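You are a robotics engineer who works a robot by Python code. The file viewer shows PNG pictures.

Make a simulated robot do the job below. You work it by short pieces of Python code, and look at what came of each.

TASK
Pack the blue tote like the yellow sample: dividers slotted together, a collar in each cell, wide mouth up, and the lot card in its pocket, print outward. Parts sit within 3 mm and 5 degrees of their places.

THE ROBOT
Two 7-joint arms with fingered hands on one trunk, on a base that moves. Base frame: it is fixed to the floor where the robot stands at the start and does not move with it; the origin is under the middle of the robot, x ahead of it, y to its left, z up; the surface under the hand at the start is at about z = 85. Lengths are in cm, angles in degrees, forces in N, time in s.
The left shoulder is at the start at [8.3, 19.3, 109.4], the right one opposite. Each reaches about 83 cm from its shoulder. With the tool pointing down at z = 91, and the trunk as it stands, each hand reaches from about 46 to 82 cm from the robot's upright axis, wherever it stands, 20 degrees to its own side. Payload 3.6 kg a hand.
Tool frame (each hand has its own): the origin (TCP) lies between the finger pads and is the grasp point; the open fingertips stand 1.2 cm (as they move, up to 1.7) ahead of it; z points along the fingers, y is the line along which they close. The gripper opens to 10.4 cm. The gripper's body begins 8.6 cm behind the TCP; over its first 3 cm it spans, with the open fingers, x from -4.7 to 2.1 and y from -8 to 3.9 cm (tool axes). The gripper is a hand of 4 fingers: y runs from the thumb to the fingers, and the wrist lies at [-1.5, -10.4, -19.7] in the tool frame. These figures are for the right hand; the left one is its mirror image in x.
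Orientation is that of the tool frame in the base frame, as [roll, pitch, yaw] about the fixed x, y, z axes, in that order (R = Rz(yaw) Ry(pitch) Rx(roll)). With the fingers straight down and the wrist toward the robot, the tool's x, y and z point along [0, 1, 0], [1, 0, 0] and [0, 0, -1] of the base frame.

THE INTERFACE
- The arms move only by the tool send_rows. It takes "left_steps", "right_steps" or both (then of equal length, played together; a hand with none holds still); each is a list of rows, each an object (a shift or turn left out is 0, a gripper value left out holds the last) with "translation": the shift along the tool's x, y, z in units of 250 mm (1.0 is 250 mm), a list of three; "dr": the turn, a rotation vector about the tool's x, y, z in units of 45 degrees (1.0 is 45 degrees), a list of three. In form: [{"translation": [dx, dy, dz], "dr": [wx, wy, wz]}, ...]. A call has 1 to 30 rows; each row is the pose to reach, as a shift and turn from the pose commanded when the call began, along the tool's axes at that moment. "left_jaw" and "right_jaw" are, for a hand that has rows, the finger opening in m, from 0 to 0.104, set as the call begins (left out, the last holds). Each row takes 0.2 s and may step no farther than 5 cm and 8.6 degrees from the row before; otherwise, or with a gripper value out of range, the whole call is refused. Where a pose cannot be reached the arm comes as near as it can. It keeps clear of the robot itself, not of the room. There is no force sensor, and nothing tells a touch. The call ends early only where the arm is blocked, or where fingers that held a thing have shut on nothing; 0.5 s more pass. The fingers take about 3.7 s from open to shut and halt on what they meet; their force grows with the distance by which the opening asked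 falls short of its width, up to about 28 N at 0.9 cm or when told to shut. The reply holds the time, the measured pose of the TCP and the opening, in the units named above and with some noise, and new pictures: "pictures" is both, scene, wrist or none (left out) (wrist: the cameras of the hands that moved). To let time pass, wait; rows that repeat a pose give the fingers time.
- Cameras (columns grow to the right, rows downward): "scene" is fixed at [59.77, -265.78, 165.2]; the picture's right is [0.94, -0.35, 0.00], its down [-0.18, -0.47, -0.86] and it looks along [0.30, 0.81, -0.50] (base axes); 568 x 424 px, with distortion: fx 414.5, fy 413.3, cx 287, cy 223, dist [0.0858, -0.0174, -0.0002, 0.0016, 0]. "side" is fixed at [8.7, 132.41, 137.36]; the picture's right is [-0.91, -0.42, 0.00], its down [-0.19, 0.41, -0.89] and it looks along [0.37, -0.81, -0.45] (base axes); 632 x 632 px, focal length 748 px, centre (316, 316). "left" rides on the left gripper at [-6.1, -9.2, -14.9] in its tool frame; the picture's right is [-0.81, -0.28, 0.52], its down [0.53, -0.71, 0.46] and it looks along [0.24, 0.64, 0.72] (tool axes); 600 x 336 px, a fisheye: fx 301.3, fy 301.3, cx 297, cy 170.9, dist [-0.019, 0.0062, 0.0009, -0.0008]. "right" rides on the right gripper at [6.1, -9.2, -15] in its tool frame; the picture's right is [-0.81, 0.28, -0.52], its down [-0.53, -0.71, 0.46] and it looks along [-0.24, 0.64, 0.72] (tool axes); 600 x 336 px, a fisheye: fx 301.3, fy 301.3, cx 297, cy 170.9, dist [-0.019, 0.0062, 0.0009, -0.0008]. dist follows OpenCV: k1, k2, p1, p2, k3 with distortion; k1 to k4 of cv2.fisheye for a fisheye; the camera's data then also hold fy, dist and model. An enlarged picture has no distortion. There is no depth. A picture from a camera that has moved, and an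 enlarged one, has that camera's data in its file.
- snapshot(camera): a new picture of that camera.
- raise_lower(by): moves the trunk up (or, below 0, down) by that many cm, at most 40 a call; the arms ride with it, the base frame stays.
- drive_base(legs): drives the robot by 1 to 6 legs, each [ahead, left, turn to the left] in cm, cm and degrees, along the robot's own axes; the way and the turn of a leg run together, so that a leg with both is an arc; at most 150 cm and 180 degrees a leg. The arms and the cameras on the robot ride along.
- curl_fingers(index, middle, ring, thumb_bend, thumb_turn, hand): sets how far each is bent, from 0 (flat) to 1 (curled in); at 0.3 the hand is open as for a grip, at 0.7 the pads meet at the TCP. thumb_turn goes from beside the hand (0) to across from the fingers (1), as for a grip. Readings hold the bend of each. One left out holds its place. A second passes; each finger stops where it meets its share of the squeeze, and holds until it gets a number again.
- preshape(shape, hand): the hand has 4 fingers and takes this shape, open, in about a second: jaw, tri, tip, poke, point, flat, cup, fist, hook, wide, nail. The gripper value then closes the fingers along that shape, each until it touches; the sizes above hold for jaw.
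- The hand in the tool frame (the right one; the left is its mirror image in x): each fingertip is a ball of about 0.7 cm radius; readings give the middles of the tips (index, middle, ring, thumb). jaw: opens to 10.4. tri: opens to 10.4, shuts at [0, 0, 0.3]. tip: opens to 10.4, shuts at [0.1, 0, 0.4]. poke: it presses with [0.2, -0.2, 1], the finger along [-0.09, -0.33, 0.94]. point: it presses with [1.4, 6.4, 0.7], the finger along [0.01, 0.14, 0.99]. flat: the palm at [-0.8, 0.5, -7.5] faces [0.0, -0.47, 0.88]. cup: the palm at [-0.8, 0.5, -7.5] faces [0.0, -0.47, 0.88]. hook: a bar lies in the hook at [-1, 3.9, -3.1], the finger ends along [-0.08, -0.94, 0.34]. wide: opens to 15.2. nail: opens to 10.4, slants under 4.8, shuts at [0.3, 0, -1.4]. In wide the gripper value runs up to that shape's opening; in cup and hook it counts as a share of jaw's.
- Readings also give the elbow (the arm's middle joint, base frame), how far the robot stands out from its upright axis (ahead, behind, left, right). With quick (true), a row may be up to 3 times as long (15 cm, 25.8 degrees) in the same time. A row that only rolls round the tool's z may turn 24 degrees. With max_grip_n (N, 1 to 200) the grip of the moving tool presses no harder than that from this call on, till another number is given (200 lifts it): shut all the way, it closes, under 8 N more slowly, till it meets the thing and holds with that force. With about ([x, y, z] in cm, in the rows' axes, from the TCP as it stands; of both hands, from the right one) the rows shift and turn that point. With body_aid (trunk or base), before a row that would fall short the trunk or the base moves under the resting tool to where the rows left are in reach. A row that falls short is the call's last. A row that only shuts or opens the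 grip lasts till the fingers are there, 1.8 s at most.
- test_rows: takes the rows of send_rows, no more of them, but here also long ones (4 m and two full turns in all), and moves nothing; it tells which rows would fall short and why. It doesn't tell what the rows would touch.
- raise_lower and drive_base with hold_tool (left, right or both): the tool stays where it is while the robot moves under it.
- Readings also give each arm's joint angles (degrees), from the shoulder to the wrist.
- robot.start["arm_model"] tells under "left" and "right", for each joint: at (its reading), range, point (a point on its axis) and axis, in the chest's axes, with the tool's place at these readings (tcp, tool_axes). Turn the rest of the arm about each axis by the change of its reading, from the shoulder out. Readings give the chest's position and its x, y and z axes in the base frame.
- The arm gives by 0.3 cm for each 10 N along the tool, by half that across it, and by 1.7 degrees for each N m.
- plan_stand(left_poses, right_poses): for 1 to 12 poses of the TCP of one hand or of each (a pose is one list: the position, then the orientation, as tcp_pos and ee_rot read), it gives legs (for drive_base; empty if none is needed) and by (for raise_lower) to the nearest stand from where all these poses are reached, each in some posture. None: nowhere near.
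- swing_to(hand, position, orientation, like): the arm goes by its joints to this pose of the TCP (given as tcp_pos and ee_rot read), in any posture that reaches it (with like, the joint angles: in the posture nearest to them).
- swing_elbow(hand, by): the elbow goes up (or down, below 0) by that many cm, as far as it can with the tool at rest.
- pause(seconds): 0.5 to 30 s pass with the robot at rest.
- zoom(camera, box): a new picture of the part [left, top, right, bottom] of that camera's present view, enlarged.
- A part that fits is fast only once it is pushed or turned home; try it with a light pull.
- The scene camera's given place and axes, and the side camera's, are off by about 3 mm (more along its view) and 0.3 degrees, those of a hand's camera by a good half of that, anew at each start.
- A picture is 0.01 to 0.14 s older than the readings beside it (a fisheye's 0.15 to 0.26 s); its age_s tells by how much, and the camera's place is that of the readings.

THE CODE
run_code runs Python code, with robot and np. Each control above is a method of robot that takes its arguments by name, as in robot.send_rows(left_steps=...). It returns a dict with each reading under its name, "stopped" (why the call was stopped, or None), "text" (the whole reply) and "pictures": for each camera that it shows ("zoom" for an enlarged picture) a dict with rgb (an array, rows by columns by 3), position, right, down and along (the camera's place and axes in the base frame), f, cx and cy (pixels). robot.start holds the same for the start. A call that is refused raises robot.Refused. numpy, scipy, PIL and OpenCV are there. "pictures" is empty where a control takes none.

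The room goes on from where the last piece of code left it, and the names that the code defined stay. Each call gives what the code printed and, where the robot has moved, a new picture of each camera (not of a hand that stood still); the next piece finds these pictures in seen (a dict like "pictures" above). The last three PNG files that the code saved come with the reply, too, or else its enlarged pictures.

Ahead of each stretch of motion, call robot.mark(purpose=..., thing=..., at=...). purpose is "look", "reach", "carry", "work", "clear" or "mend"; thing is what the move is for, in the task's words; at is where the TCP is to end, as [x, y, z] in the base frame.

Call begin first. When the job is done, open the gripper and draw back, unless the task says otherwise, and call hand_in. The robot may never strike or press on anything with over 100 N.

Request:
begin()

```text
The code runs in /workdir/runs/start0.
time: 0.0
left_tcp_pos: [36.54, 38.1, 116.94]
left_ee_rot: [-180.0, 0.1, 90.0]
left_opening: 10.35
left_shape: jaw
left_bend: [0.3, 0.3, 0.3, 0.3, 0.97]
left_fingertips: [[-0.6, 5.85, 0.27], [1.08, 5.92, 0.36], [2.82, 6.0, 0.03], [0.03, -5.87, 0.19]]
left_joint angles: [39.6, 96.4, 47.4, 112.0, 101.7, -103.4, 27.4]
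left_elbow: [9.38, 49.77, 115.34]
right_tcp_pos: [41.66, 4.88, 111.15]
right_ee_rot: [180.0, 0.0, 90.1]
right_opening: 10.38
right_shape: jaw
right_bend: [0.3, 0.3, 0.3, 0.3, 0.97]
right_fingertips: [[0.5, 5.82, 0.33], [-1.07, 5.84, 0.41], [-2.81, 5.93, -0.01], [0.07, -5.91, 0.2]]
right_joint angles: [141.8, 11.7, -65.4, 111.2, 79.7, -115.2, 93.3]
right_elbow: [37.46, -23.32, 120.49]
trunk travel left (down, up): [-32.5, 21.1]
robot x, y, heading: [-0.1, -0.11, -0.2]
stands out: [49.3, 27.9, 56.6, 29.6]
chest position: [6.54, -0.03, 110.51]
chest axes: [[0.8388, 0.0, -0.5444], [0.0, 1.0, 0.0], [0.5444, 0.0, 0.8388]]
at 0 s; pictures: scene, right, left, side
```

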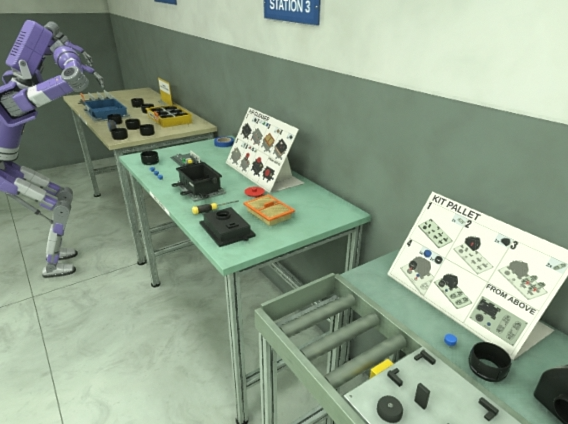

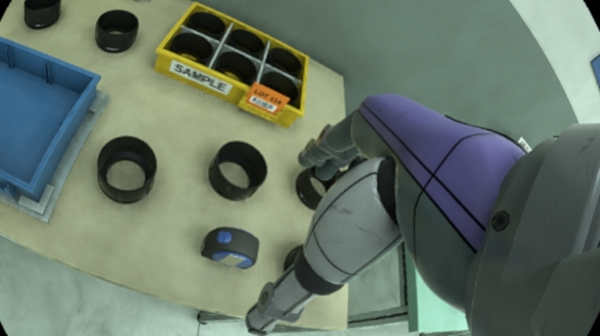

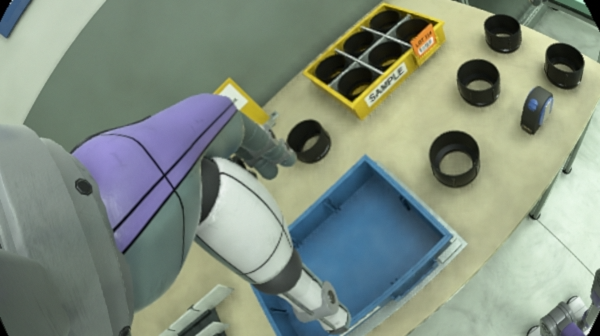

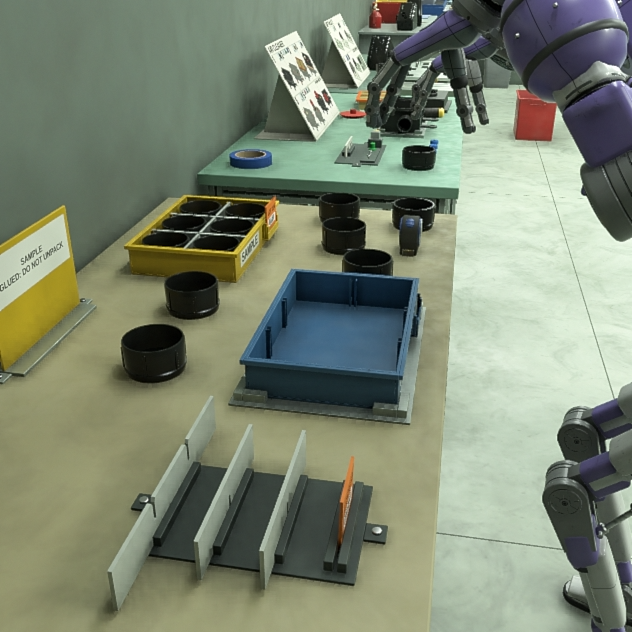

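```python
import numpy as np, cv2, json
from PIL import Image
print(robot.start.keys())
for k,v in robot.start['pictures'].items():
    print(k, {a:(b if a!='rgb' else b.shape) for a,b in v.items()})
print(robot.start['arm_model'])
def Z(cam, box, name=None):
    r=robot.zoom(camera=cam, box=box)
    p=r['pictures']['zoom']
    if name: Image.fromarray(p['rgb']).save(name)
    return p
z1=Z('side',[90,380,410,632],'z1.png')
z2=Z('side',[210,240,450,440],'z2.png')
z3=Z('side',[110,170,300,300],'z3.png')
print({a:(b if a!='rgb' else b.shape) for a,b in z1.items()})
```

```text
dict_keys(['stopped', 'text', 'time', 'left_tcp_pos', 'left_ee_rot', 'left_opening', 'left_shape', 'left_bend', 'left_fingertips', 'left_joint angles', 'left_elbow', 'right_tcp_pos', 'right_ee_rot', 'right_opening', 'right_shape', 'right_bend', 'right_fingertips', 'right_joint angles', 'right_elbow', 'trunk travel left (down, up)', 'robot x, y, heading', 'stands out', 'chest position', 'chest axes', 'pictures', 'arm_model'])
scene {'position': array([  59.77, -265.78,  165.2 ]), 'right': array([ 0.9362, -0.3515,  0.    ]), 'down': array([-0.1768, -0.471 , -0.8642]), 'along': array([ 0.3038,  0.8091, -0.5031]), 'f': 414.5, 'cx': 287.0, 'cy': 223.0, 'fy': 413.3, 'dist': array([ 0.0858, -0.0174, -0.0002,  0.0016,  0.    ]), 'model': 'radial', 'age_s': 0.025, 'rgb': (424, 568, 3)}
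right {'position': array([ 32.57,  11.12, 126.14]), 'right': array([ 0.2756, -0.8111,  0.5159]), 'down': array([-0.7133, -0.5323, -0.4558]), 'along': array([ 0.6444, -0.2424, -0.7252]), 'f': 301.3, 'cx': 297.0, 'cy': 170.9, 'fy': 301.3, 'dist': array([-0.019 ,  0.0062,  0.0009, -0.0008]), 'model': 'fisheye', 'age_s': 0.186, 'rgb': (336, 600, 3)}
left {'position': array([ 27.26,  32.24, 131.87]), 'right': array([-0.275 , -0.8107, -0.5168]), 'down': array([-0.7136,  0.5324, -0.4554]), 'along': array([ 0.6444,  0.2435, -0.7249]), 'f': 301.3, 'cx': 297.0, 'cy': 170.9, 'fy': 301.3, 'dist': array([-0.019 ,  0.0062,  0.0009, -0.0008]), 'model': 'fisheye', 'age_s': 0.187, 'rgb': (336, 600, 3)}
side {'position': array([  8.7 , 132.41, 137.36]), 'right': array([-0.9097, -0.4153,  0.    ]), 'down': array([-0.1859,  0.4072, -0.8942]), 'along': array([ 0.3714, -0.8134, -0.4477]), 'f': 747.5, 'cx': 316.0, 'cy': 316.0, 'age_s': 0.026, 'rgb': (632, 632, 3)}
{'left': {'at': [39.57, 96.42, 47.41, 111.98, 101.71, -103.37, 27.44], 'range': [[-66.0, 170.0], [-23.0, 147.0], [-147.0, 147.0], [2.0, 144.0], [-164.0, 164.0], [-115.0, 115.0], [-172.0, 172.0]], 'point': [[2.0, 12.46, 0.0], [2.0, 19.26, 0.0], [1.33, 28.56, 0.81], [-0.06, 50.02, 5.59], [0.53, 48.49, 15.12], [2.06, 39.71, 32.56], [7.23, 39.71, 30.67]], 'axis': [[0.0, -1.0, 0.0], [0.7708, 0.0, 0.637], [0.0713, -0.9937, -0.0863], [0.9959, 0.0757, -0.0494], [-0.0782, 0.4483, -0.8905], [-0.1578, -0.8875, -0.4329], [-0.9396, 0.0001, 0.3422]], 'slides': [False, False, False, False, False, False, False], 'tcp': [21.56, 38.21, 21.7], 'tool_axes': [[0.0001, 1.0, -0.0001], [0.8388, 0.0, 0.5444], [0.5444, -0.0001, -0.8388]]}, 'right': {'at': [141.84, 11.68, -65.43, 111.21, 79.68, -115.16, 93.34], 'range': [[-66.0, 170.0], [-23.0, 147.0], [-147.0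, 147.0], [2.0, 144.0], [-164.0, 164.0], [-115.0, 115.0], [-172.0, 172.0]], 'point': [[2.0, -12.46, 0.0], [2.0, -19.26, 0.0], [7.66, -21.16, 7.21], [20.26, -22.98, 25.19], [17.83, -14.26, 28.59], [9.65, 3.43, 30.47], [14.82, 3.43, 28.59]], 'axis': [[0.0, -1.0, 0.0], [0.7862, 0.0, -0.6179], [0.6051, -0.2024, 0.77], [-0.767, -0.4072, 0.4958], [-0.4177, 0.9035, 0.0959], [0.3417, 0.0584, 0.938], [0.9396, 0.0001, -0.3423]], 'slides': [False, False, False, False, False, False, False], 'tcp': [29.15, 4.93, 19.61], 'tool_axes': [[-0.0001, 1.0, -0.0001], [0.8388, 0.0001, 0.5444], [0.5444, 0.0, -0.8388]]}}
{'position': array([  8.7 , 132.41, 137.36]), 'right': array([-0.9097, -0.4153,  0.    ]), 'down': array([-0.1859,  0.4072, -0.8942]), 'along': array([ 0.3714, -0.8134, -0.4477]), 'f': 1476.4, 'cx': 446.4, 'cy': 7.9, 'age_s': 0.026, 'rgb': (632, 632, 3)}
at 0 s; pictures: z1.png, z2.png, z3.png
```

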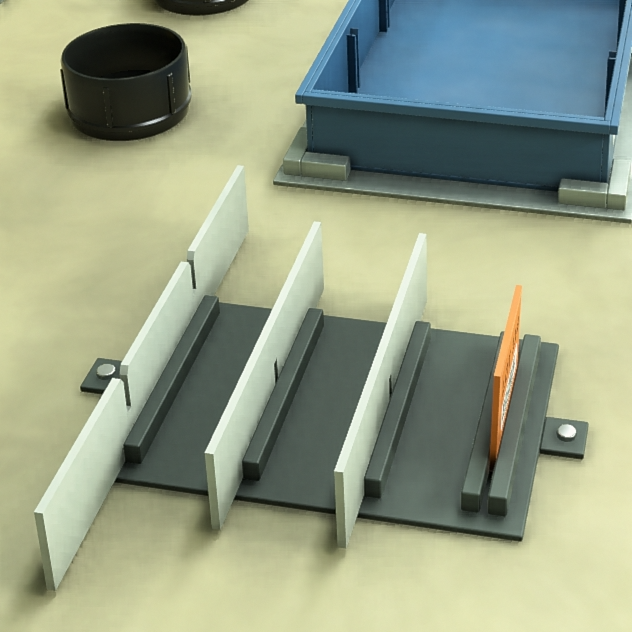

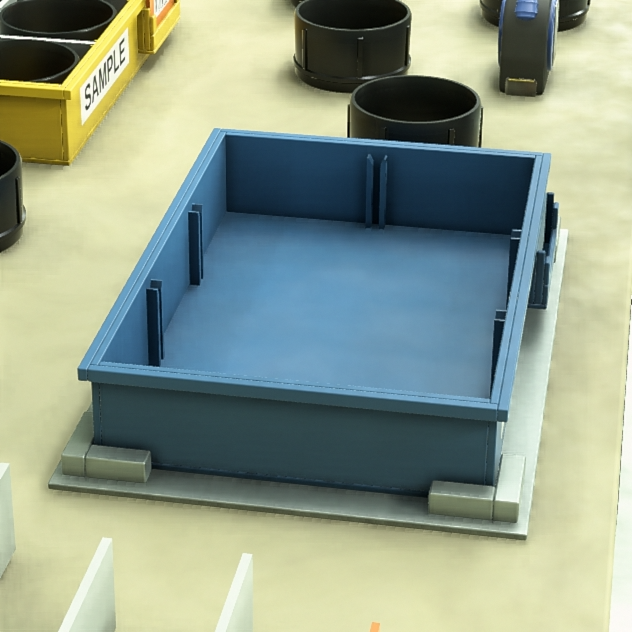

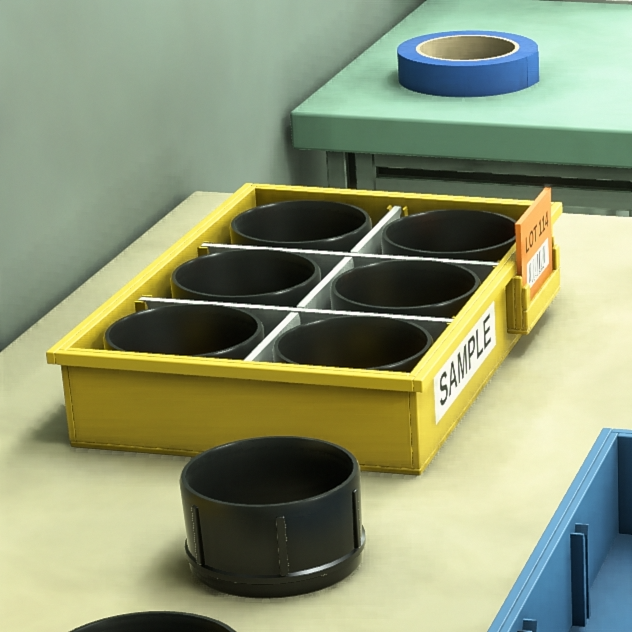

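```python
z4=Z('side',[105,260,235,390],'z1.png')
z5=Z('side',[310,175,445,300],'z2.png')
z6=Z('scene',[60,60,220,170],'z3.png')
```

```text
at 0 s; pictures: z1.png, z2.png, z3.png
```

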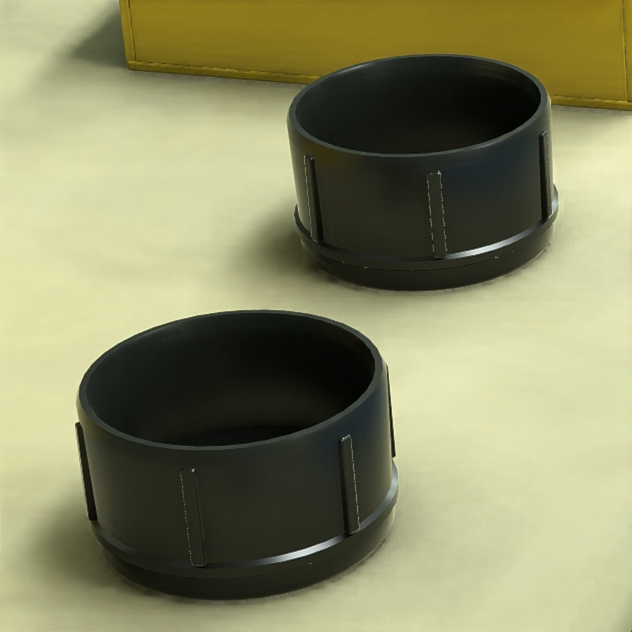

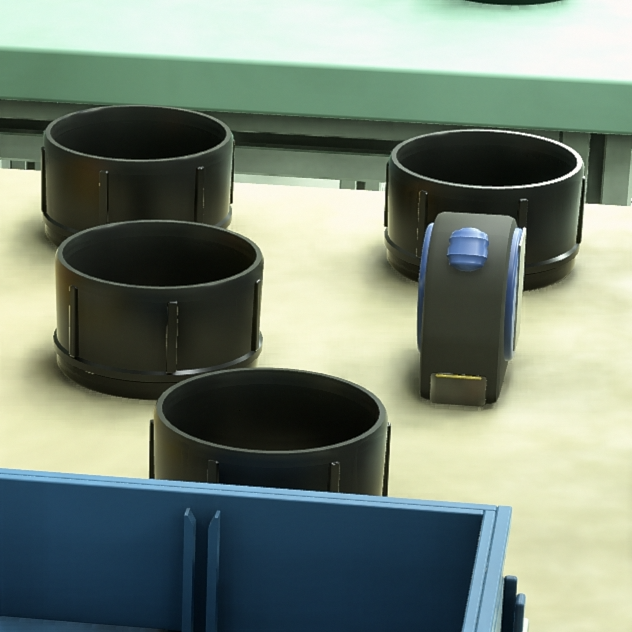

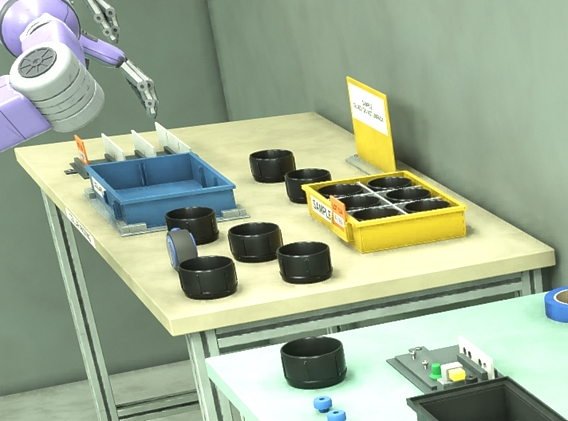

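```python
z7=Z('right',[80,110,280,230],'z1.png')
z8=Z('right',[140,0,320,140],'z2.png')
z9=Z('left',[420,0,600,200],'z3.png')
```

```text
at 0 s; pictures: z1.png, z2.png, z3.png
```

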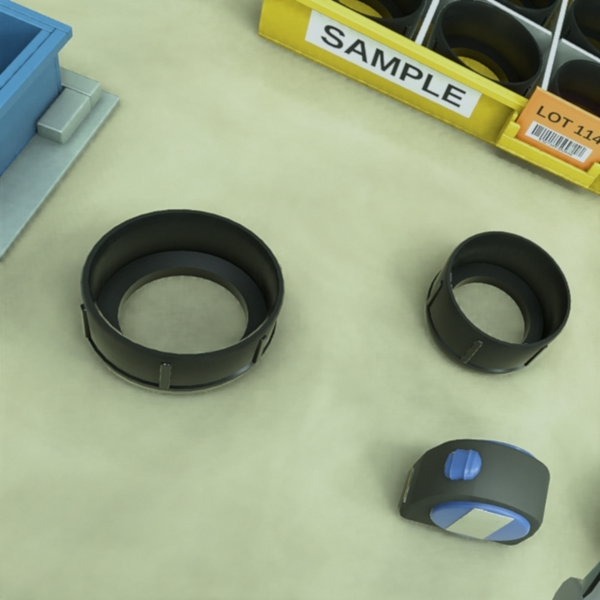

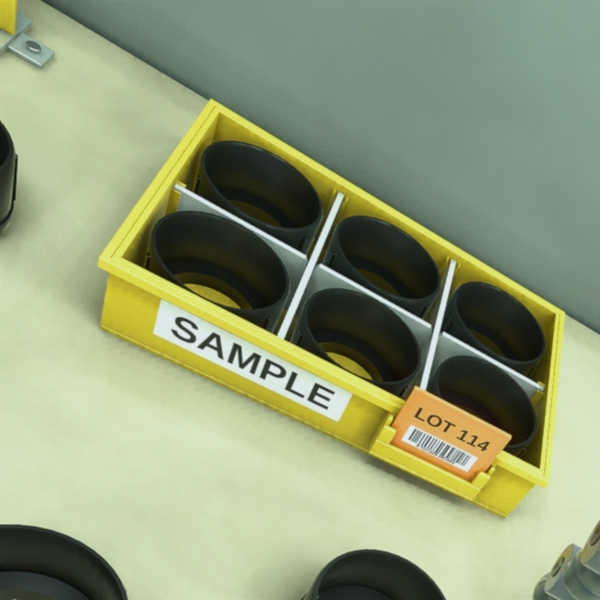

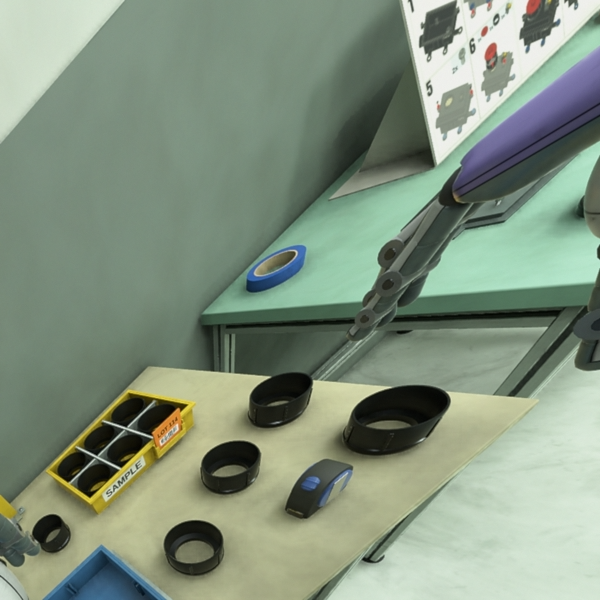

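```python
from scipy.spatial.transform import Rotation as Rot
from scipy.optimize import least_squares
def camR(c): return np.array([c['right'],c['down'],c['along']])
def ray(c,uv):
    u,v=uv
    fy=c.get('fy',c['f'])
    K=np.array([[c['f'],0,c['cx']],[0,fy,c['cy']],[0,0,1.]])
    m=c.get('model')
    if m=='fisheye':
        x,y=cv2.fisheye.undistortPoints(np.array([[[u,v]]],float),K,np.array(c['dist'],float))[0,0]
    elif m=='radial':
        x,y=cv2.undistortPoints(np.array([[[u,v]]],float),K,np.array(c['dist'],float))[0,0]
    else:
        x,y=(u-c['cx'])/c['f'],(v-c['cy'])/fy
    d=camR(c).T@np.array([x,y,1.]); return d/np.linalg.norm(d)
def proj(c,P):
    P=np.atleast_2d(np.array(P,float)); q=(P-np.array(c['position']))@camR(c).T
    fy=c.get('fy',c['f']); m=c.get('model')
    if m=='fisheye':
        r=np.hypot(q[:,0],q[:,1]); th=np.arctan2(r,q[:,2]); k=c['dist']
        td=th*(1+k[0]*th**2+k[1]*th**4+k[2]*th**6+k[3]*th**8)
        s=td/np.maximum(r,1e-9); return np.c_[c['f']*q[:,0]*s+c['cx'],fy*q[:,1]*s+c['cy']]
    x=q[:,0]/q[:,2]; y=q[:,1]/q[:,2]
    if m=='radial':
        k1,k2,p1,p2,k3=c['dist']; r2=x*x+y*y; g=1+k1*r2+k2*r2**2+k3*r2**3
        x,y=x*g+2*p1*x*y+p2*(r2+2*x*x), y*g+p1*(r2+2*y*y)+2*p2*x*y
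    return np.c_[c['f']*x+c['cx'],fy*y+c['cy']]
def onz(c,uv,z):
    d=ray(c,uv); p=np.array(c['position'],float); return p+d*(z-p[2])/d[2]
def tri(obs):
    A=np.zeros((3,3)); b=np.zeros(3)
    for c,uv in obs:
        d=ray(c,uv); M=np.eye(3)-np.outer(d,d); A+=M; b+=M@np.array(c['position'])
    P=np.linalg.solve(A,b)
    res=[np.linalg.norm(np.cross(P-np.array(c['position']),ray(c,uv))) for c,uv in obs]
    return P.round(2),np.round(res,2)
np.set_printoptions(suppress=True,precision=3,linewidth=150)
S0=robot.start['pictures']
zt_l=Z('left',[250,130,480,336],'z1.png')
zt_r=Z('right',[0,30,130,230],'z2.png')
zt_s=Z('scene',[76,88,136,132],'z3.png')
for z in (zt_l,zt_r,zt_s): print({a:(b if a!='rgb' else b.shape) for a,b in z.items()})
```

```text
{'position': array([ 27.26,  32.24, 131.87]), 'right': array([-0.275, -0.811, -0.517]), 'down': array([-0.714,  0.532, -0.455]), 'along': array([ 0.644,  0.243, -0.725]), 'f': 611.0, 'cx': 107.6, 'cy': 125.9, 'age_s': 0.187, 'rgb': (600, 600, 3)}
{'position': array([ 32.57,  11.12, 126.14]), 'right': array([ 0.276, -0.811,  0.516]), 'down': array([-0.713, -0.532, -0.456]), 'along': array([ 0.644, -0.242, -0.725]), 'f': 509.9, 'cx': 919.9, 'cy': 437.4, 'age_s': 0.186, 'rgb': (600, 600, 3)}
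{'position': array([  59.77, -265.78,  165.2 ]), 'right': array([ 0.936, -0.351,  0.   ]), 'down': array([-0.177, -0.471, -0.864]), 'along': array([ 0.304,  0.809, -0.503]), 'f': 3992.2, 'cx': 1994.0, 'cy': 1280.4, 'age_s': 0.025, 'rgb': (421, 568, 3)}
at 0 s; pictures: z1.png, z2.png, z3.png
```

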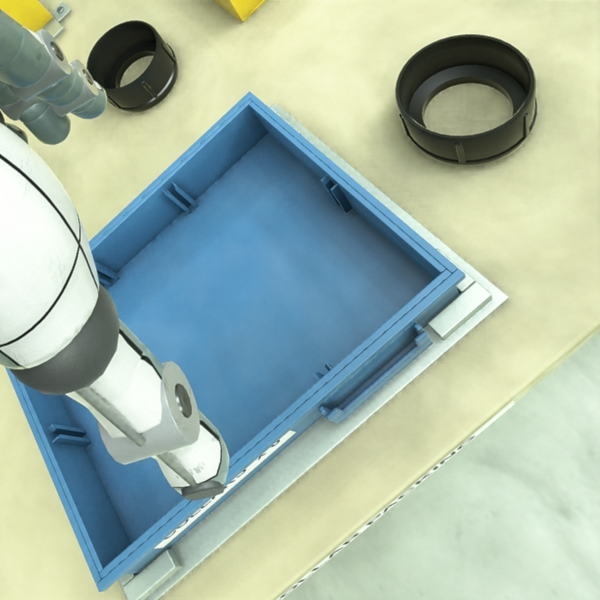

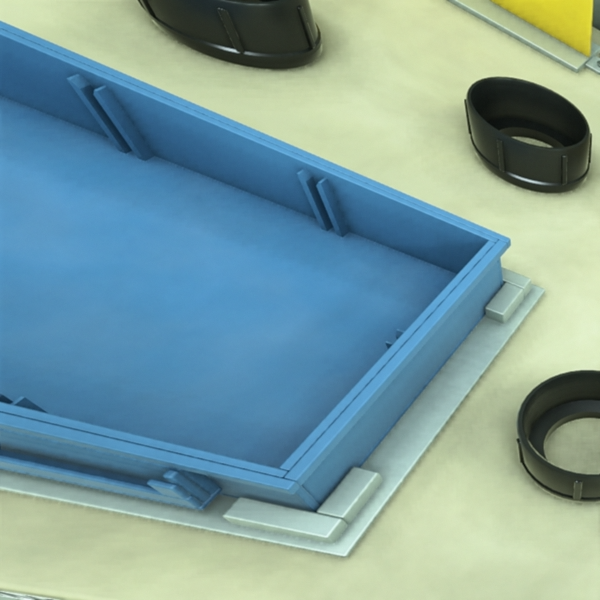

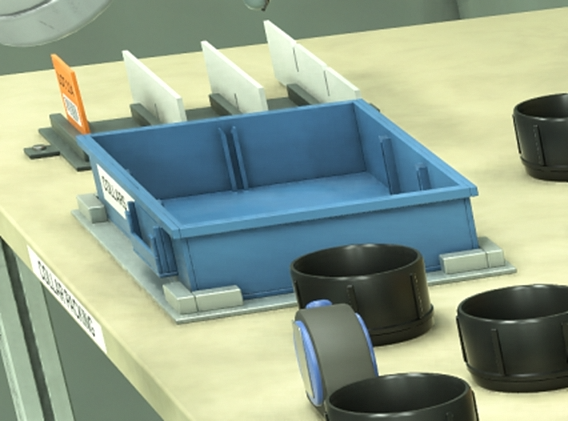

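```python
print('Xy',tri([(z2,(214,128)),(zt_l,(250,92)),(zt_r,(510,239)),(zt_s,(478,187))]))
print('xy',tri([(z2,(551,153)),(zt_l,(465,275)),(zt_r,(297,487)),(zt_s,(178,229))]))
print('xY',tri([(z2,(509,410)),(zt_l,(99,588)),(zt_s,(77,137))]))
print('XY',tri([(z2,(78,367)),(zt_s,(361,99))]))
print('Xy',tri([(zt_l,(250,92)),(zt_r,(510,239))]))
print('xy',tri([(zt_l,(465,275)),(zt_r,(297,487))]))
zr_l=Z('left',[130,250,260,336],'z1.png')
zr_s=Z('scene',[76,86,120,112],'z2.png')
zr_d=Z('side',[300,440,400,590],'z3.png')
```

```text
Xy (array([58.46, 33.64, 90.66]), array([0.3 , 0.14, 0.22, 0.41]))
xy (array([38.72, 28.72, 90.72]), array([0.37, 0.29, 0.12, 0.75]))
xY (array([31.61, 57.77, 90.73]), array([0.38, 0.14, 0.53]))
XY (array([51.46, 62.41, 90.7 ]), array([0.3, 0.3]))
Xy (array([57.96, 33.48, 91.25]), array([0., 0.]))
xy (array([38.48, 28.63, 90.92]), array([0.09, 0.09]))
at 0 s; pictures: z1.png, z2.png, z3.png
```

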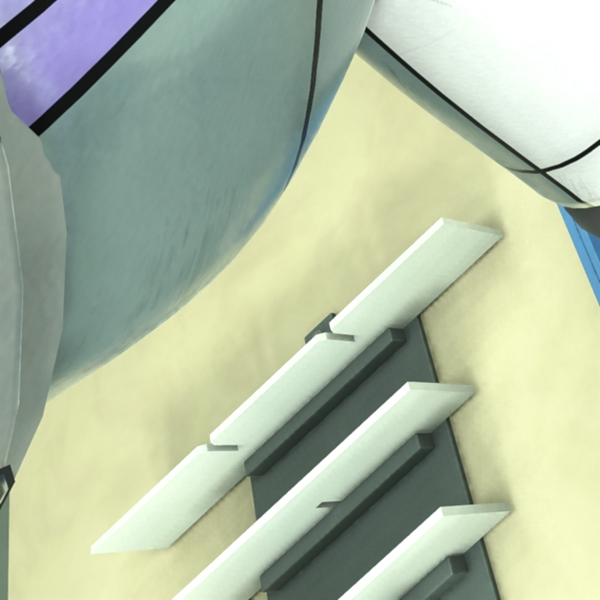

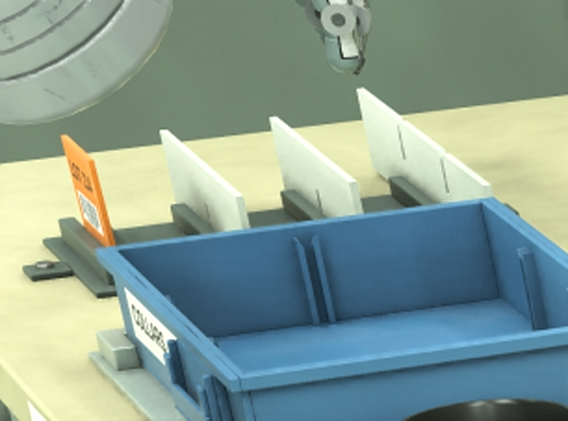

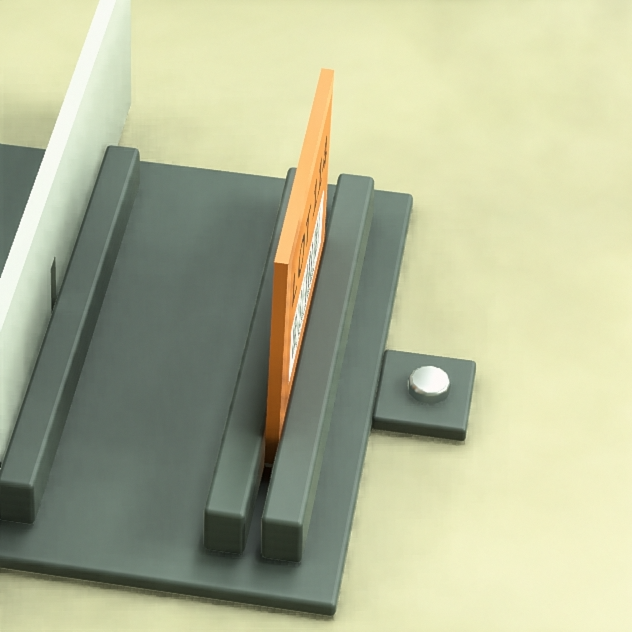

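```python
print('L top y',tri([(z1,(241,166)),(zr_l,(442,219)),(zr_s,(488,184))]))
print('L top Y',tri([(z1,(39,513)),(zr_l,(92,551)),(zr_s,(360,89))]))
print('L bot y',tri([(z1,(247,238)),(zr_l,(502,233))]))
print('S1 top y',tri([(z1,(317,222)),(zr_l,(410,383)),(zr_s,(353,181))]))
print('S1 top Y',tri([(z1,(210,453)),(zr_s,(273,118))]))
print('S2 top y',tri([(z1,(423,234)),(zr_l,(442,508)),(zr_s,(239,196))]))
print('S2 top Y',tri([(z1,(339,472)),(zr_s,(164,131))]))
print('C top y',tri([(z1,(519,286)),(zr_s,(92,161))]))
print('C top Y',tri([(z1,(497,376)),(zr_s,(65,136))]))
for nm,c,uv in [('A',z4,(231,380)),('B',z4,(419,106)),('C',z5,(271,410)),('D',z5,(160,254)),('E',z5,(138,133)),('F',z5,(487,158))]:
    print(nm,onz(c,uv,89.5))
print(tri([(z5,(271,410)),(zt_l,(466,85)),(z7,(183,282))]))
```

```text
L top y (array([51.01, 70.01, 89.76]), array([0.37, 0.15, 0.47]))
L top Y (array([44.28, 97.16, 89.77]), array([0.28, 0.35, 0.57]))
L bot y (array([50.68, 70.15, 84.78]), array([0.25, 0.25]))
S1 top y (array([44.03, 73.17, 89.77]), array([0.31, 0.18, 0.48]))
S1 top Y (array([39.8 , 90.84, 89.7 ]), array([0.4, 0.4]))
S2 top y (array([38.16, 71.75, 89.78]), array([0.33, 0.16, 0.49]))
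S2 top Y (array([33.95, 89.53, 89.75]), array([0.43, 0.43]))
C top y (array([30.95, 75.83, 91.39]), array([0.45, 0.45]))
C top Y (array([29.33, 82.58, 91.4 ]), array([0.45, 0.45]))
A [65.705 60.705 89.5  ]
B [71.265 42.682 89.5  ]
C [49.589 21.689 89.5  ]
D [59.672  7.924 89.5  ]
E [66.698 -6.399 89.5  ]
F [51.46 -9.45 89.5 ]
(array([49.7 , 21.25, 89.51]), array([0.18, 0.37, 0.28]))
at 0 s; pictures: none, as the robot has not moved
```

```python
zh1=Z('side',[350,20,500,170],'z1.png')
zh2=Z('scene',[70,35,130,100],'z2.png')
zs1=Z('side',[175,185,285,275],'z3.png')
R=[robot.snapshot(camera='left') for i in range(6)]
print(R[0].keys()); print(R[0]['text'])
for r in R:
    p=r['pictures']['left']; print(r.get('left_tcp_pos'),r.get('left_ee_rot'),p['position'],p['along'],p['right'])
```

```text
dict_keys(['stopped', 'text', 'taken', 'pictures'])
taken
None None [ 27.26  32.24 131.87] [ 0.644  0.243 -0.725] [-0.275 -0.811 -0.517]
None None [ 27.26  32.24 131.87] [ 0.644  0.243 -0.725] [-0.275 -0.811 -0.517]
None None [ 27.26  32.24 131.87] [ 0.644  0.243 -0.725] [-0.275 -0.811 -0.517]
None None [ 27.26  32.24 131.87] [ 0.644  0.243 -0.725] [-0.275 -0.811 -0.517]
None None [ 27.26  32.24 131.87] [ 0.644  0.243 -0.725] [-0.275 -0.811 -0.517]
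None None [ 27.26  32.24 131.87] [ 0.644  0.243 -0.725] [-0.275 -0.811 -0.517]
at 0 s; pictures: z1.png, z2.png, z3.png
```

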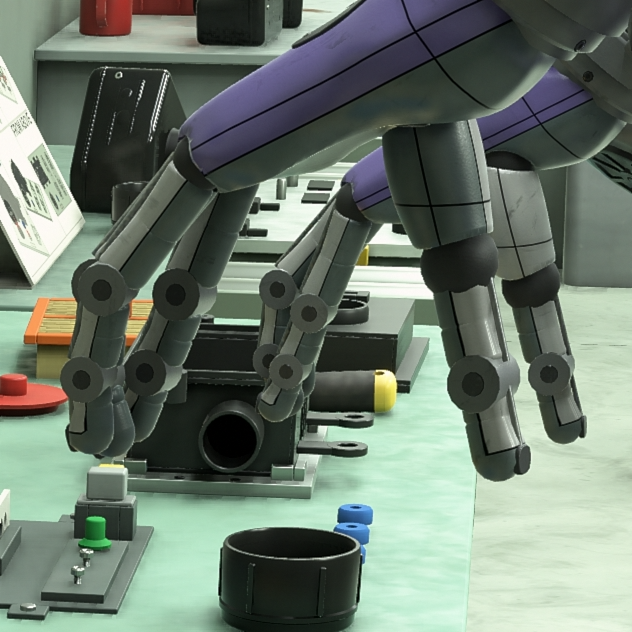

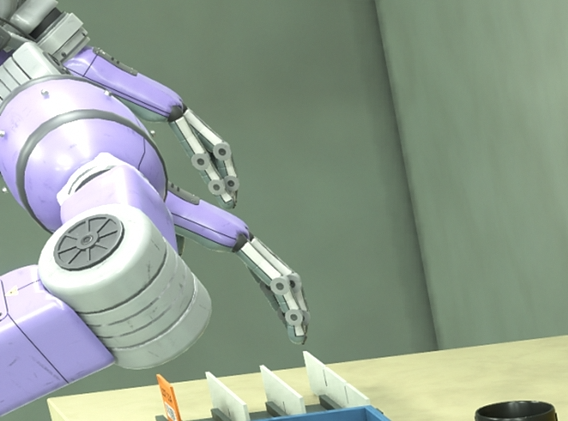

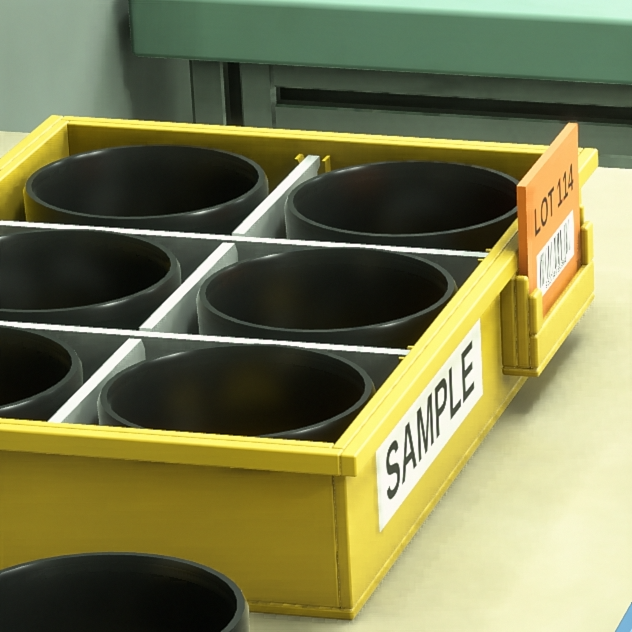

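```python
g1=Z('side',[325,255,430,360],'z1.png')
g2=Z('side',[232,262,337,367],'z2.png')
g3=Z('left',[385,215,475,305],'z3.png')
```

```text
at 0 s; pictures: z1.png, z2.png, z3.png
```

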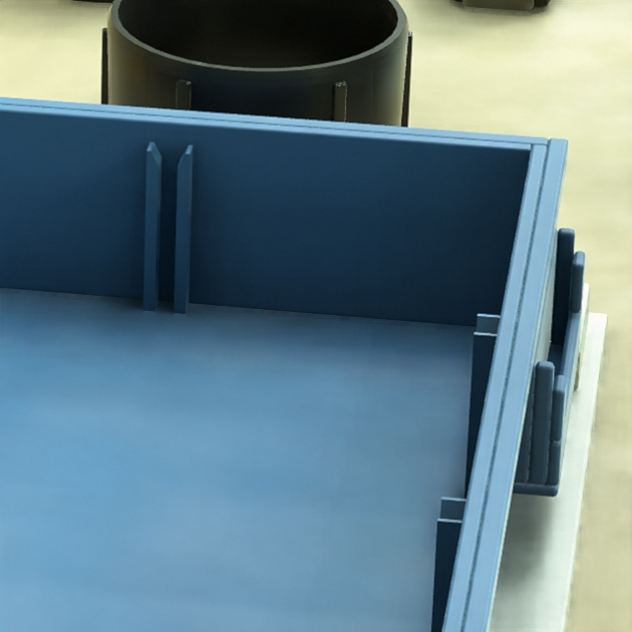

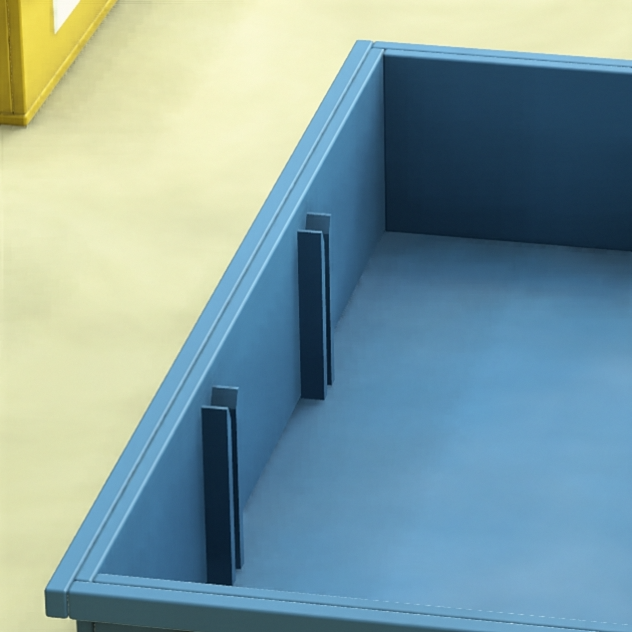

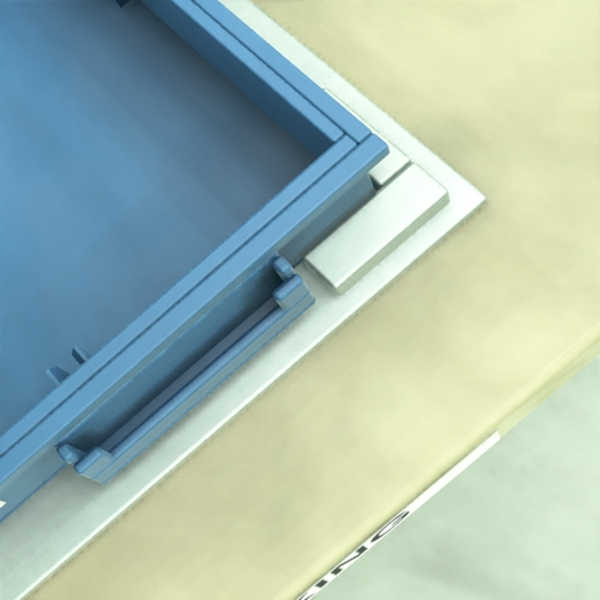

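```python
g4=Z('side',[325,325,430,430],'z1.png')
g5=Z('side',[220,325,325,430],'z2.png')
g6=Z('left',[255,262,335,336],'z3.png')
```

```text
at 0 s; pictures: z1.png, z2.png, z3.png
```

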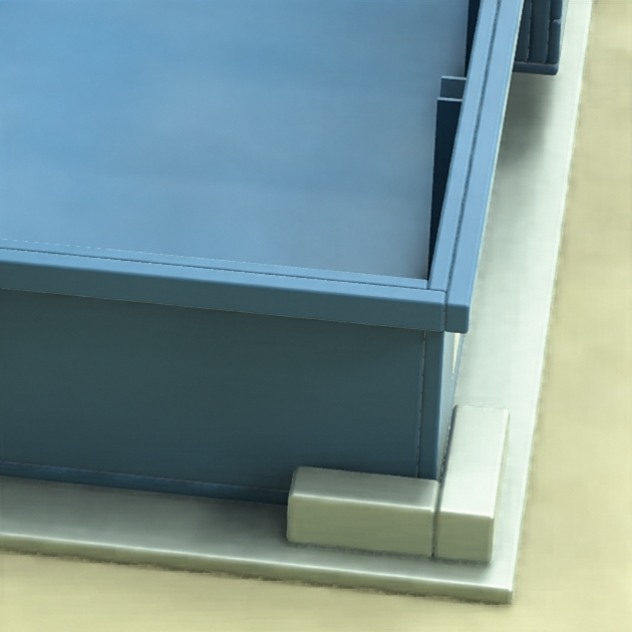

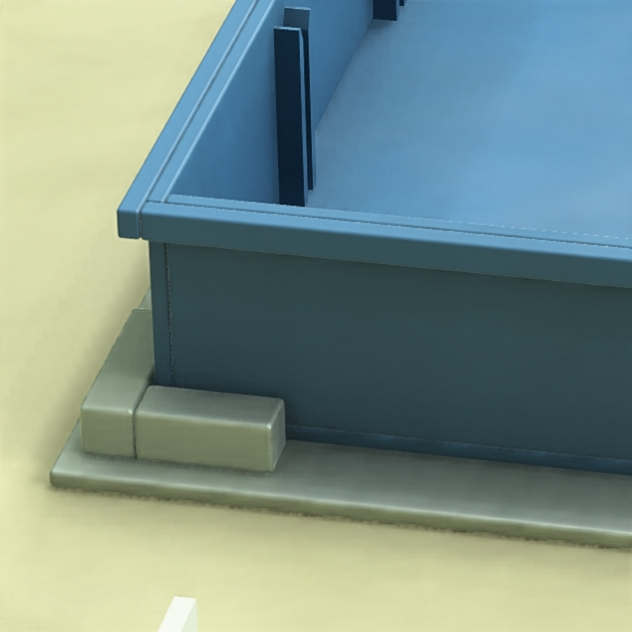

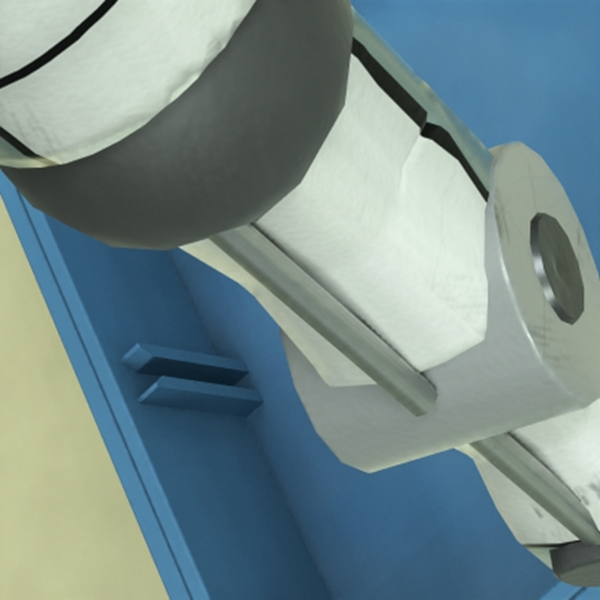

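```python
P0=dict(tx=45.06,ty=45.63,th=13.7,zr=90.7,oa=10.2,ob=14.9,ia=9.4,ib=14.1,zf=85.5,
        La=11.5,Lb=36.3,Lh=14.0,zd=89.8,zb=85.1,S1a=5.5,S1b=36.1,S2a=-0.45,S2b=36.1,Sh=9.2,Ca=-6.6,Cb=36.1,Ch=3.5,zc=91.4,rth=0.0)
SIG={}
for cam,(sp,sr) in dict(side=(0.3,0.3),scene=(0.3,0.3),left=(0.17,0.17),right=(0.17,0.17)).items():
    for i in range(3):
        P0[f'{cam}_p{i}']=0.;SIG[f'{cam}_p{i}']=sp*(1.7 if i==2 else 1)
        P0[f'{cam}_r{i}']=0.;SIG[f'{cam}_r{i}']=sr
SIG['rth']=0.5
PAR=dict(P0)
def fixcam(c,name,p=None,pose=None):
    p=p or PAR
    Rm=camR(c).T
    dp=np.array([p[f'{name}_p{i}'] for i in range(3)]); dr=np.array([p[f'{name}_r{i}'] for i in range(3)])
    pose=pose or c.get('pose')
    if pose and f'{pose}_p0' in p:
        dp=dp+np.array([p[f'{pose}_p{i}'] for i in range(3)]); dr=dr+np.array([p[f'{pose}_r{i}'] for i in range(3)])
    R2=Rm@Rot.from_rotvec(np.radians(dr)).as_matrix()
    o=dict(c); o['position']=np.array(c['position'])+Rm@dp; o['right'],o['down'],o['along']=R2.T
    return o
def W(a,b,z,p=None):
    p=p or PAR; t=np.radians(p['th'])
    return np.array([p['tx']+a*np.cos(t)-b*np.sin(t),p['ty']+a*np.sin(t)+b*np.cos(t),z])
def T(P,p=None):
    p=p or PAR; t=np.radians(p['th']); dx,dy=P[0]-p['tx'],P[1]-p['ty']
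    return np.array([dx*np.cos(t)+dy*np.sin(t),-dx*np.sin(t)+dy*np.cos(t),P[2]])
OBS=[]
def ob(c,name,uv,expr,s=1.5): OBS.append(({k:v for k,v in c.items() if k!='rgb'},name,np.array(uv,float),compile(expr,'e','eval'),s,expr))
k='np.radians(rth)*'
for c,n,L in [
 (g1,'side',[((568,139),'-oa,-ob,zr'),((531,149),'-ia,-ib,zr')]),
 (g2,'side',[((357,40),'oa,-ob,zr'),((384,54),'ia,-ib,zr'),((386,231),'ia,-ib,zf'),((45,585),'oa,ob,zr'),((107,574),'ia,ib,zr')]),
 (g4,'side',[((470,305),'-oa,ob,zr'),((428,280),'-ia,ib,zr')]),
 (g3,'left',[((388,146),'-oa,-ob,zr'),((334,142),'-ia,-ib,zr')]),
 (zt_l,'left',[((250,92),'oa,-ob,zr'),((248,104),'ia,-ib,zr'),((269,132),'ia,-ib,zf'),((99,588),'-oa,ob,zr'),((103,568),'-ia,ib,zr')]),
 (zt_r,'right',[((510,239),'oa,-ob,zr'),((488,240),'ia,-ib,zr'),((296,488),'-oa,-ob,zr'),((279,467),'-ia,-ib,zr')]),
 (zt_s,'scene',[((478,187),'oa,-ob,zr'),((175,229),'-oa,-ob,zr'),((77,137),'-oa,ob,zr'),((361,99),'oa,ob,zr')]),
 (z1,'side',[((241,166),f'La+{k}Lh,Lb-Lh,zd'),((39,513),f'La-{k}Lh,Lb+Lh,zd'),((52,590),f'La-{k}Lh,Lb+Lh,zb'),((317,222),f'S1a+{k}Sh,S1b-Sh,zd'),((210,453),f'S1a-{k}Sh,S1b+Sh,zd'),((216,529),f'S1a-{k}Sh,S1b+Sh,zb'),
    ((423,234),f'S2a+{k}Sh,S2b-Sh,zd'),((339,472),f'S2a-{k}Sh,S2b+Sh,zd'),((342,547),f'S2a-{k}Sh,S2b+Sh,zb')]),
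 (zr_d,'side',[((328,69),f'Ca+{k}Ch,Cb-Ch,zc'),((281,263),f'Ca-{k}Ch,Cb+Ch,zc')]),
 (zr_l,'left',[((442,219),f'La+{k}Lh,Lb-Lh,zd'),((92,551),f'La-{k}Lh,Lb+Lh,zd'),((410,383),f'S1a+{k}Sh,S1b-Sh,zd'),((442,508),f'S2a+{k}Sh,S2b-Sh,zd')]),
 (zr_s,'scene',[((360,89),f'La-{k}Lh,Lb+Lh,zd'),((488,184),f'La+{k}Lh,Lb-Lh,zd'),((273,118),f'S1a-{k}Sh,S1b+Sh,zd'),((353,181),f'S1a+{k}Sh,S1b-Sh,zd'),((164,131),f'S2a-{k}Sh,S2b+Sh,zd'),((239,196),f'S2a+{k}Sh,S2b-Sh,zd'),((65,136),f'Ca-{k}Ch,Cb+Ch,zc'),((92,161),f'Ca+{k}Ch,Cb-Ch,zc')]),
 ]:
    for uv,e in L: ob(c,n,uv,e)
def solve(verbose=True):
    global PAR
    keys=list(P0.keys())
    def f(x):
        p=dict(zip(keys,x)); r=[]
        for c,n,uv,e,s,_ in OBS:
            a,b,z=eval(e,{'np':np,'T':lambda P:T(P,p)},p)
            r+=list((proj(fixcam(c,n,p),W(a,b,z,p))[0]-uv)/s)
        for kk,s in SIG.items(): r.append((p[kk]-P0[kk])/s)
        return np.array(r)
    x0=np.array([PAR.get(kk,P0[kk]) for kk in keys])
    sol=least_squares(f,x0,loss='soft_l1',f_scale=2)
    PAR=dict(zip(keys,sol.x)); J=sol.jac; sd=np.sqrt(np.diag(np.linalg.pinv(J.T@J)))
    if verbose:
        print(', '.join(f'{kk}={v:.2f}±{s:.2f}' for kk,v,s in zip(keys,sol.x,sd)))
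        r=sol.fun[:2*len(OBS)].reshape(-1,2)
        print('rms',np.sqrt((r**2).mean()))
        for o,rr in zip(OBS,r):
            if np.abs(rr).max()>2: print(o[1],o[2],o[5],(rr*o[4]).round(1))
solve()
```

```text
tx=44.73±0.16, ty=45.58±0.15, th=13.86±0.09, zr=90.98±0.19, oa=10.15±0.03, ob=14.88±0.06, ia=9.25±0.03, ib=14.01±0.05, zf=85.84±0.21, La=11.51±0.06, Lb=36.03±0.12, Lh=13.93±0.06, zd=90.04±0.20, zb=85.48±0.22, S1a=5.54±0.06, S1b=35.98±0.12, S2a=-0.45±0.05, S2b=35.98±0.12, Sh=9.19±0.05, Ca=-6.59±0.05, Cb=35.98±0.12, Ch=3.50±0.04, zc=91.63±0.21, rth=0.05±0.11, side_p0=0.12±0.22, side_r0=0.09±0.09, side_p1=-0.21±0.23, side_r1=-0.06±0.09, side_p2=0.22±0.34, side_r2=-0.11±0.09, scene_p0=-0.00±0.28, scene_r0=0.08±0.09, scene_p1=0.06±0.28, scene_r1=-0.07±0.08, scene_p2=-0.14±0.49, scene_r2=-0.20±0.16, left_p0=-0.05±0.14, left_r0=-0.07±0.13, left_p1=0.04±0.14, left_r1=0.03±0.12, left_p2=0.15±0.21, left_r2=0.01±0.10, right_p0=-0.01±0.15, right_r0=-0.07±0.15, right_p1=-0.01±0.14, right_r1=0.03±0.15, right_p2=0.03±0.20, right_r2=0.05±0.15
rms 0.8015025491449438
side [ 45. 585.] oa,ob,zr [2.4 3.4]
side [107. 574.] ia,ib,zr [-6.1 -1.8]
right [296. 488.] -oa,-ob,zr [-4.9  0. ]
at 0 s; pictures: none, as the robot has not moved
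```

```python
d1=Z('side',[100,490,225,615],'z1.png')
d2=Z('side',[160,385,270,495],'z2.png')
d3=Z('side',[190,485,300,595],'z3.png')
c=fixcam(z4,'side')
def fitcirc(P):
    P=np.array(P)[:,:2]; A=np.c_[2*P,np.ones(len(P))]; s=np.linalg.lstsq(A,(P**2).sum(1),rcond=None)[0]
    r=np.sqrt(s[2]+s[0]**2+s[1]**2); return s[:2],r,np.linalg.norm(P-s[:2],axis=1)-r
print(fitcirc([onz(c,uv,89.6) for uv in [(78,398),(270,310),(384,365),(200,452),(120,438),(330,422),(150,331)]]))
print(fitcirc([onz(c,uv,85.0) for uv in [(240,599),(150,590),(330,580),(385,540),(110,562)]]))
c=fixcam(z7,'right')
print(fitcirc([onz(c,uv,89.6) for uv in [(82,278),(180,209),(284,285),(185,356),(110,330),(258,332)]]))
print(tri([(fixcam(z5,'side'),(271,410)),(fixcam(zt_l,'left'),(465,85.5)),(fixcam(z7,'right'),(183,282.5))]))
```

```text
(array([65.979, 60.16 ]), np.float64(4.1416181524115405), array([ 0.033,  0.044,  0.051,  0.043,  0.006, -0.098, -0.081]))
(array([65.791, 60.307]), np.float64(4.062537218326957), array([-0.039,  0.027,  0.028, -0.008, -0.008]))
(array([49.906, 21.341]), np.float64(4.168216636494007), array([ 0.042, -0.042,  0.061, -0.005, -0.011, -0.047]))
(array([49.63, 21.31, 89.78]), array([0.15, 0.15, 0.16]))
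at 0 s; pictures: z1.png, z2.png, z3.png
```

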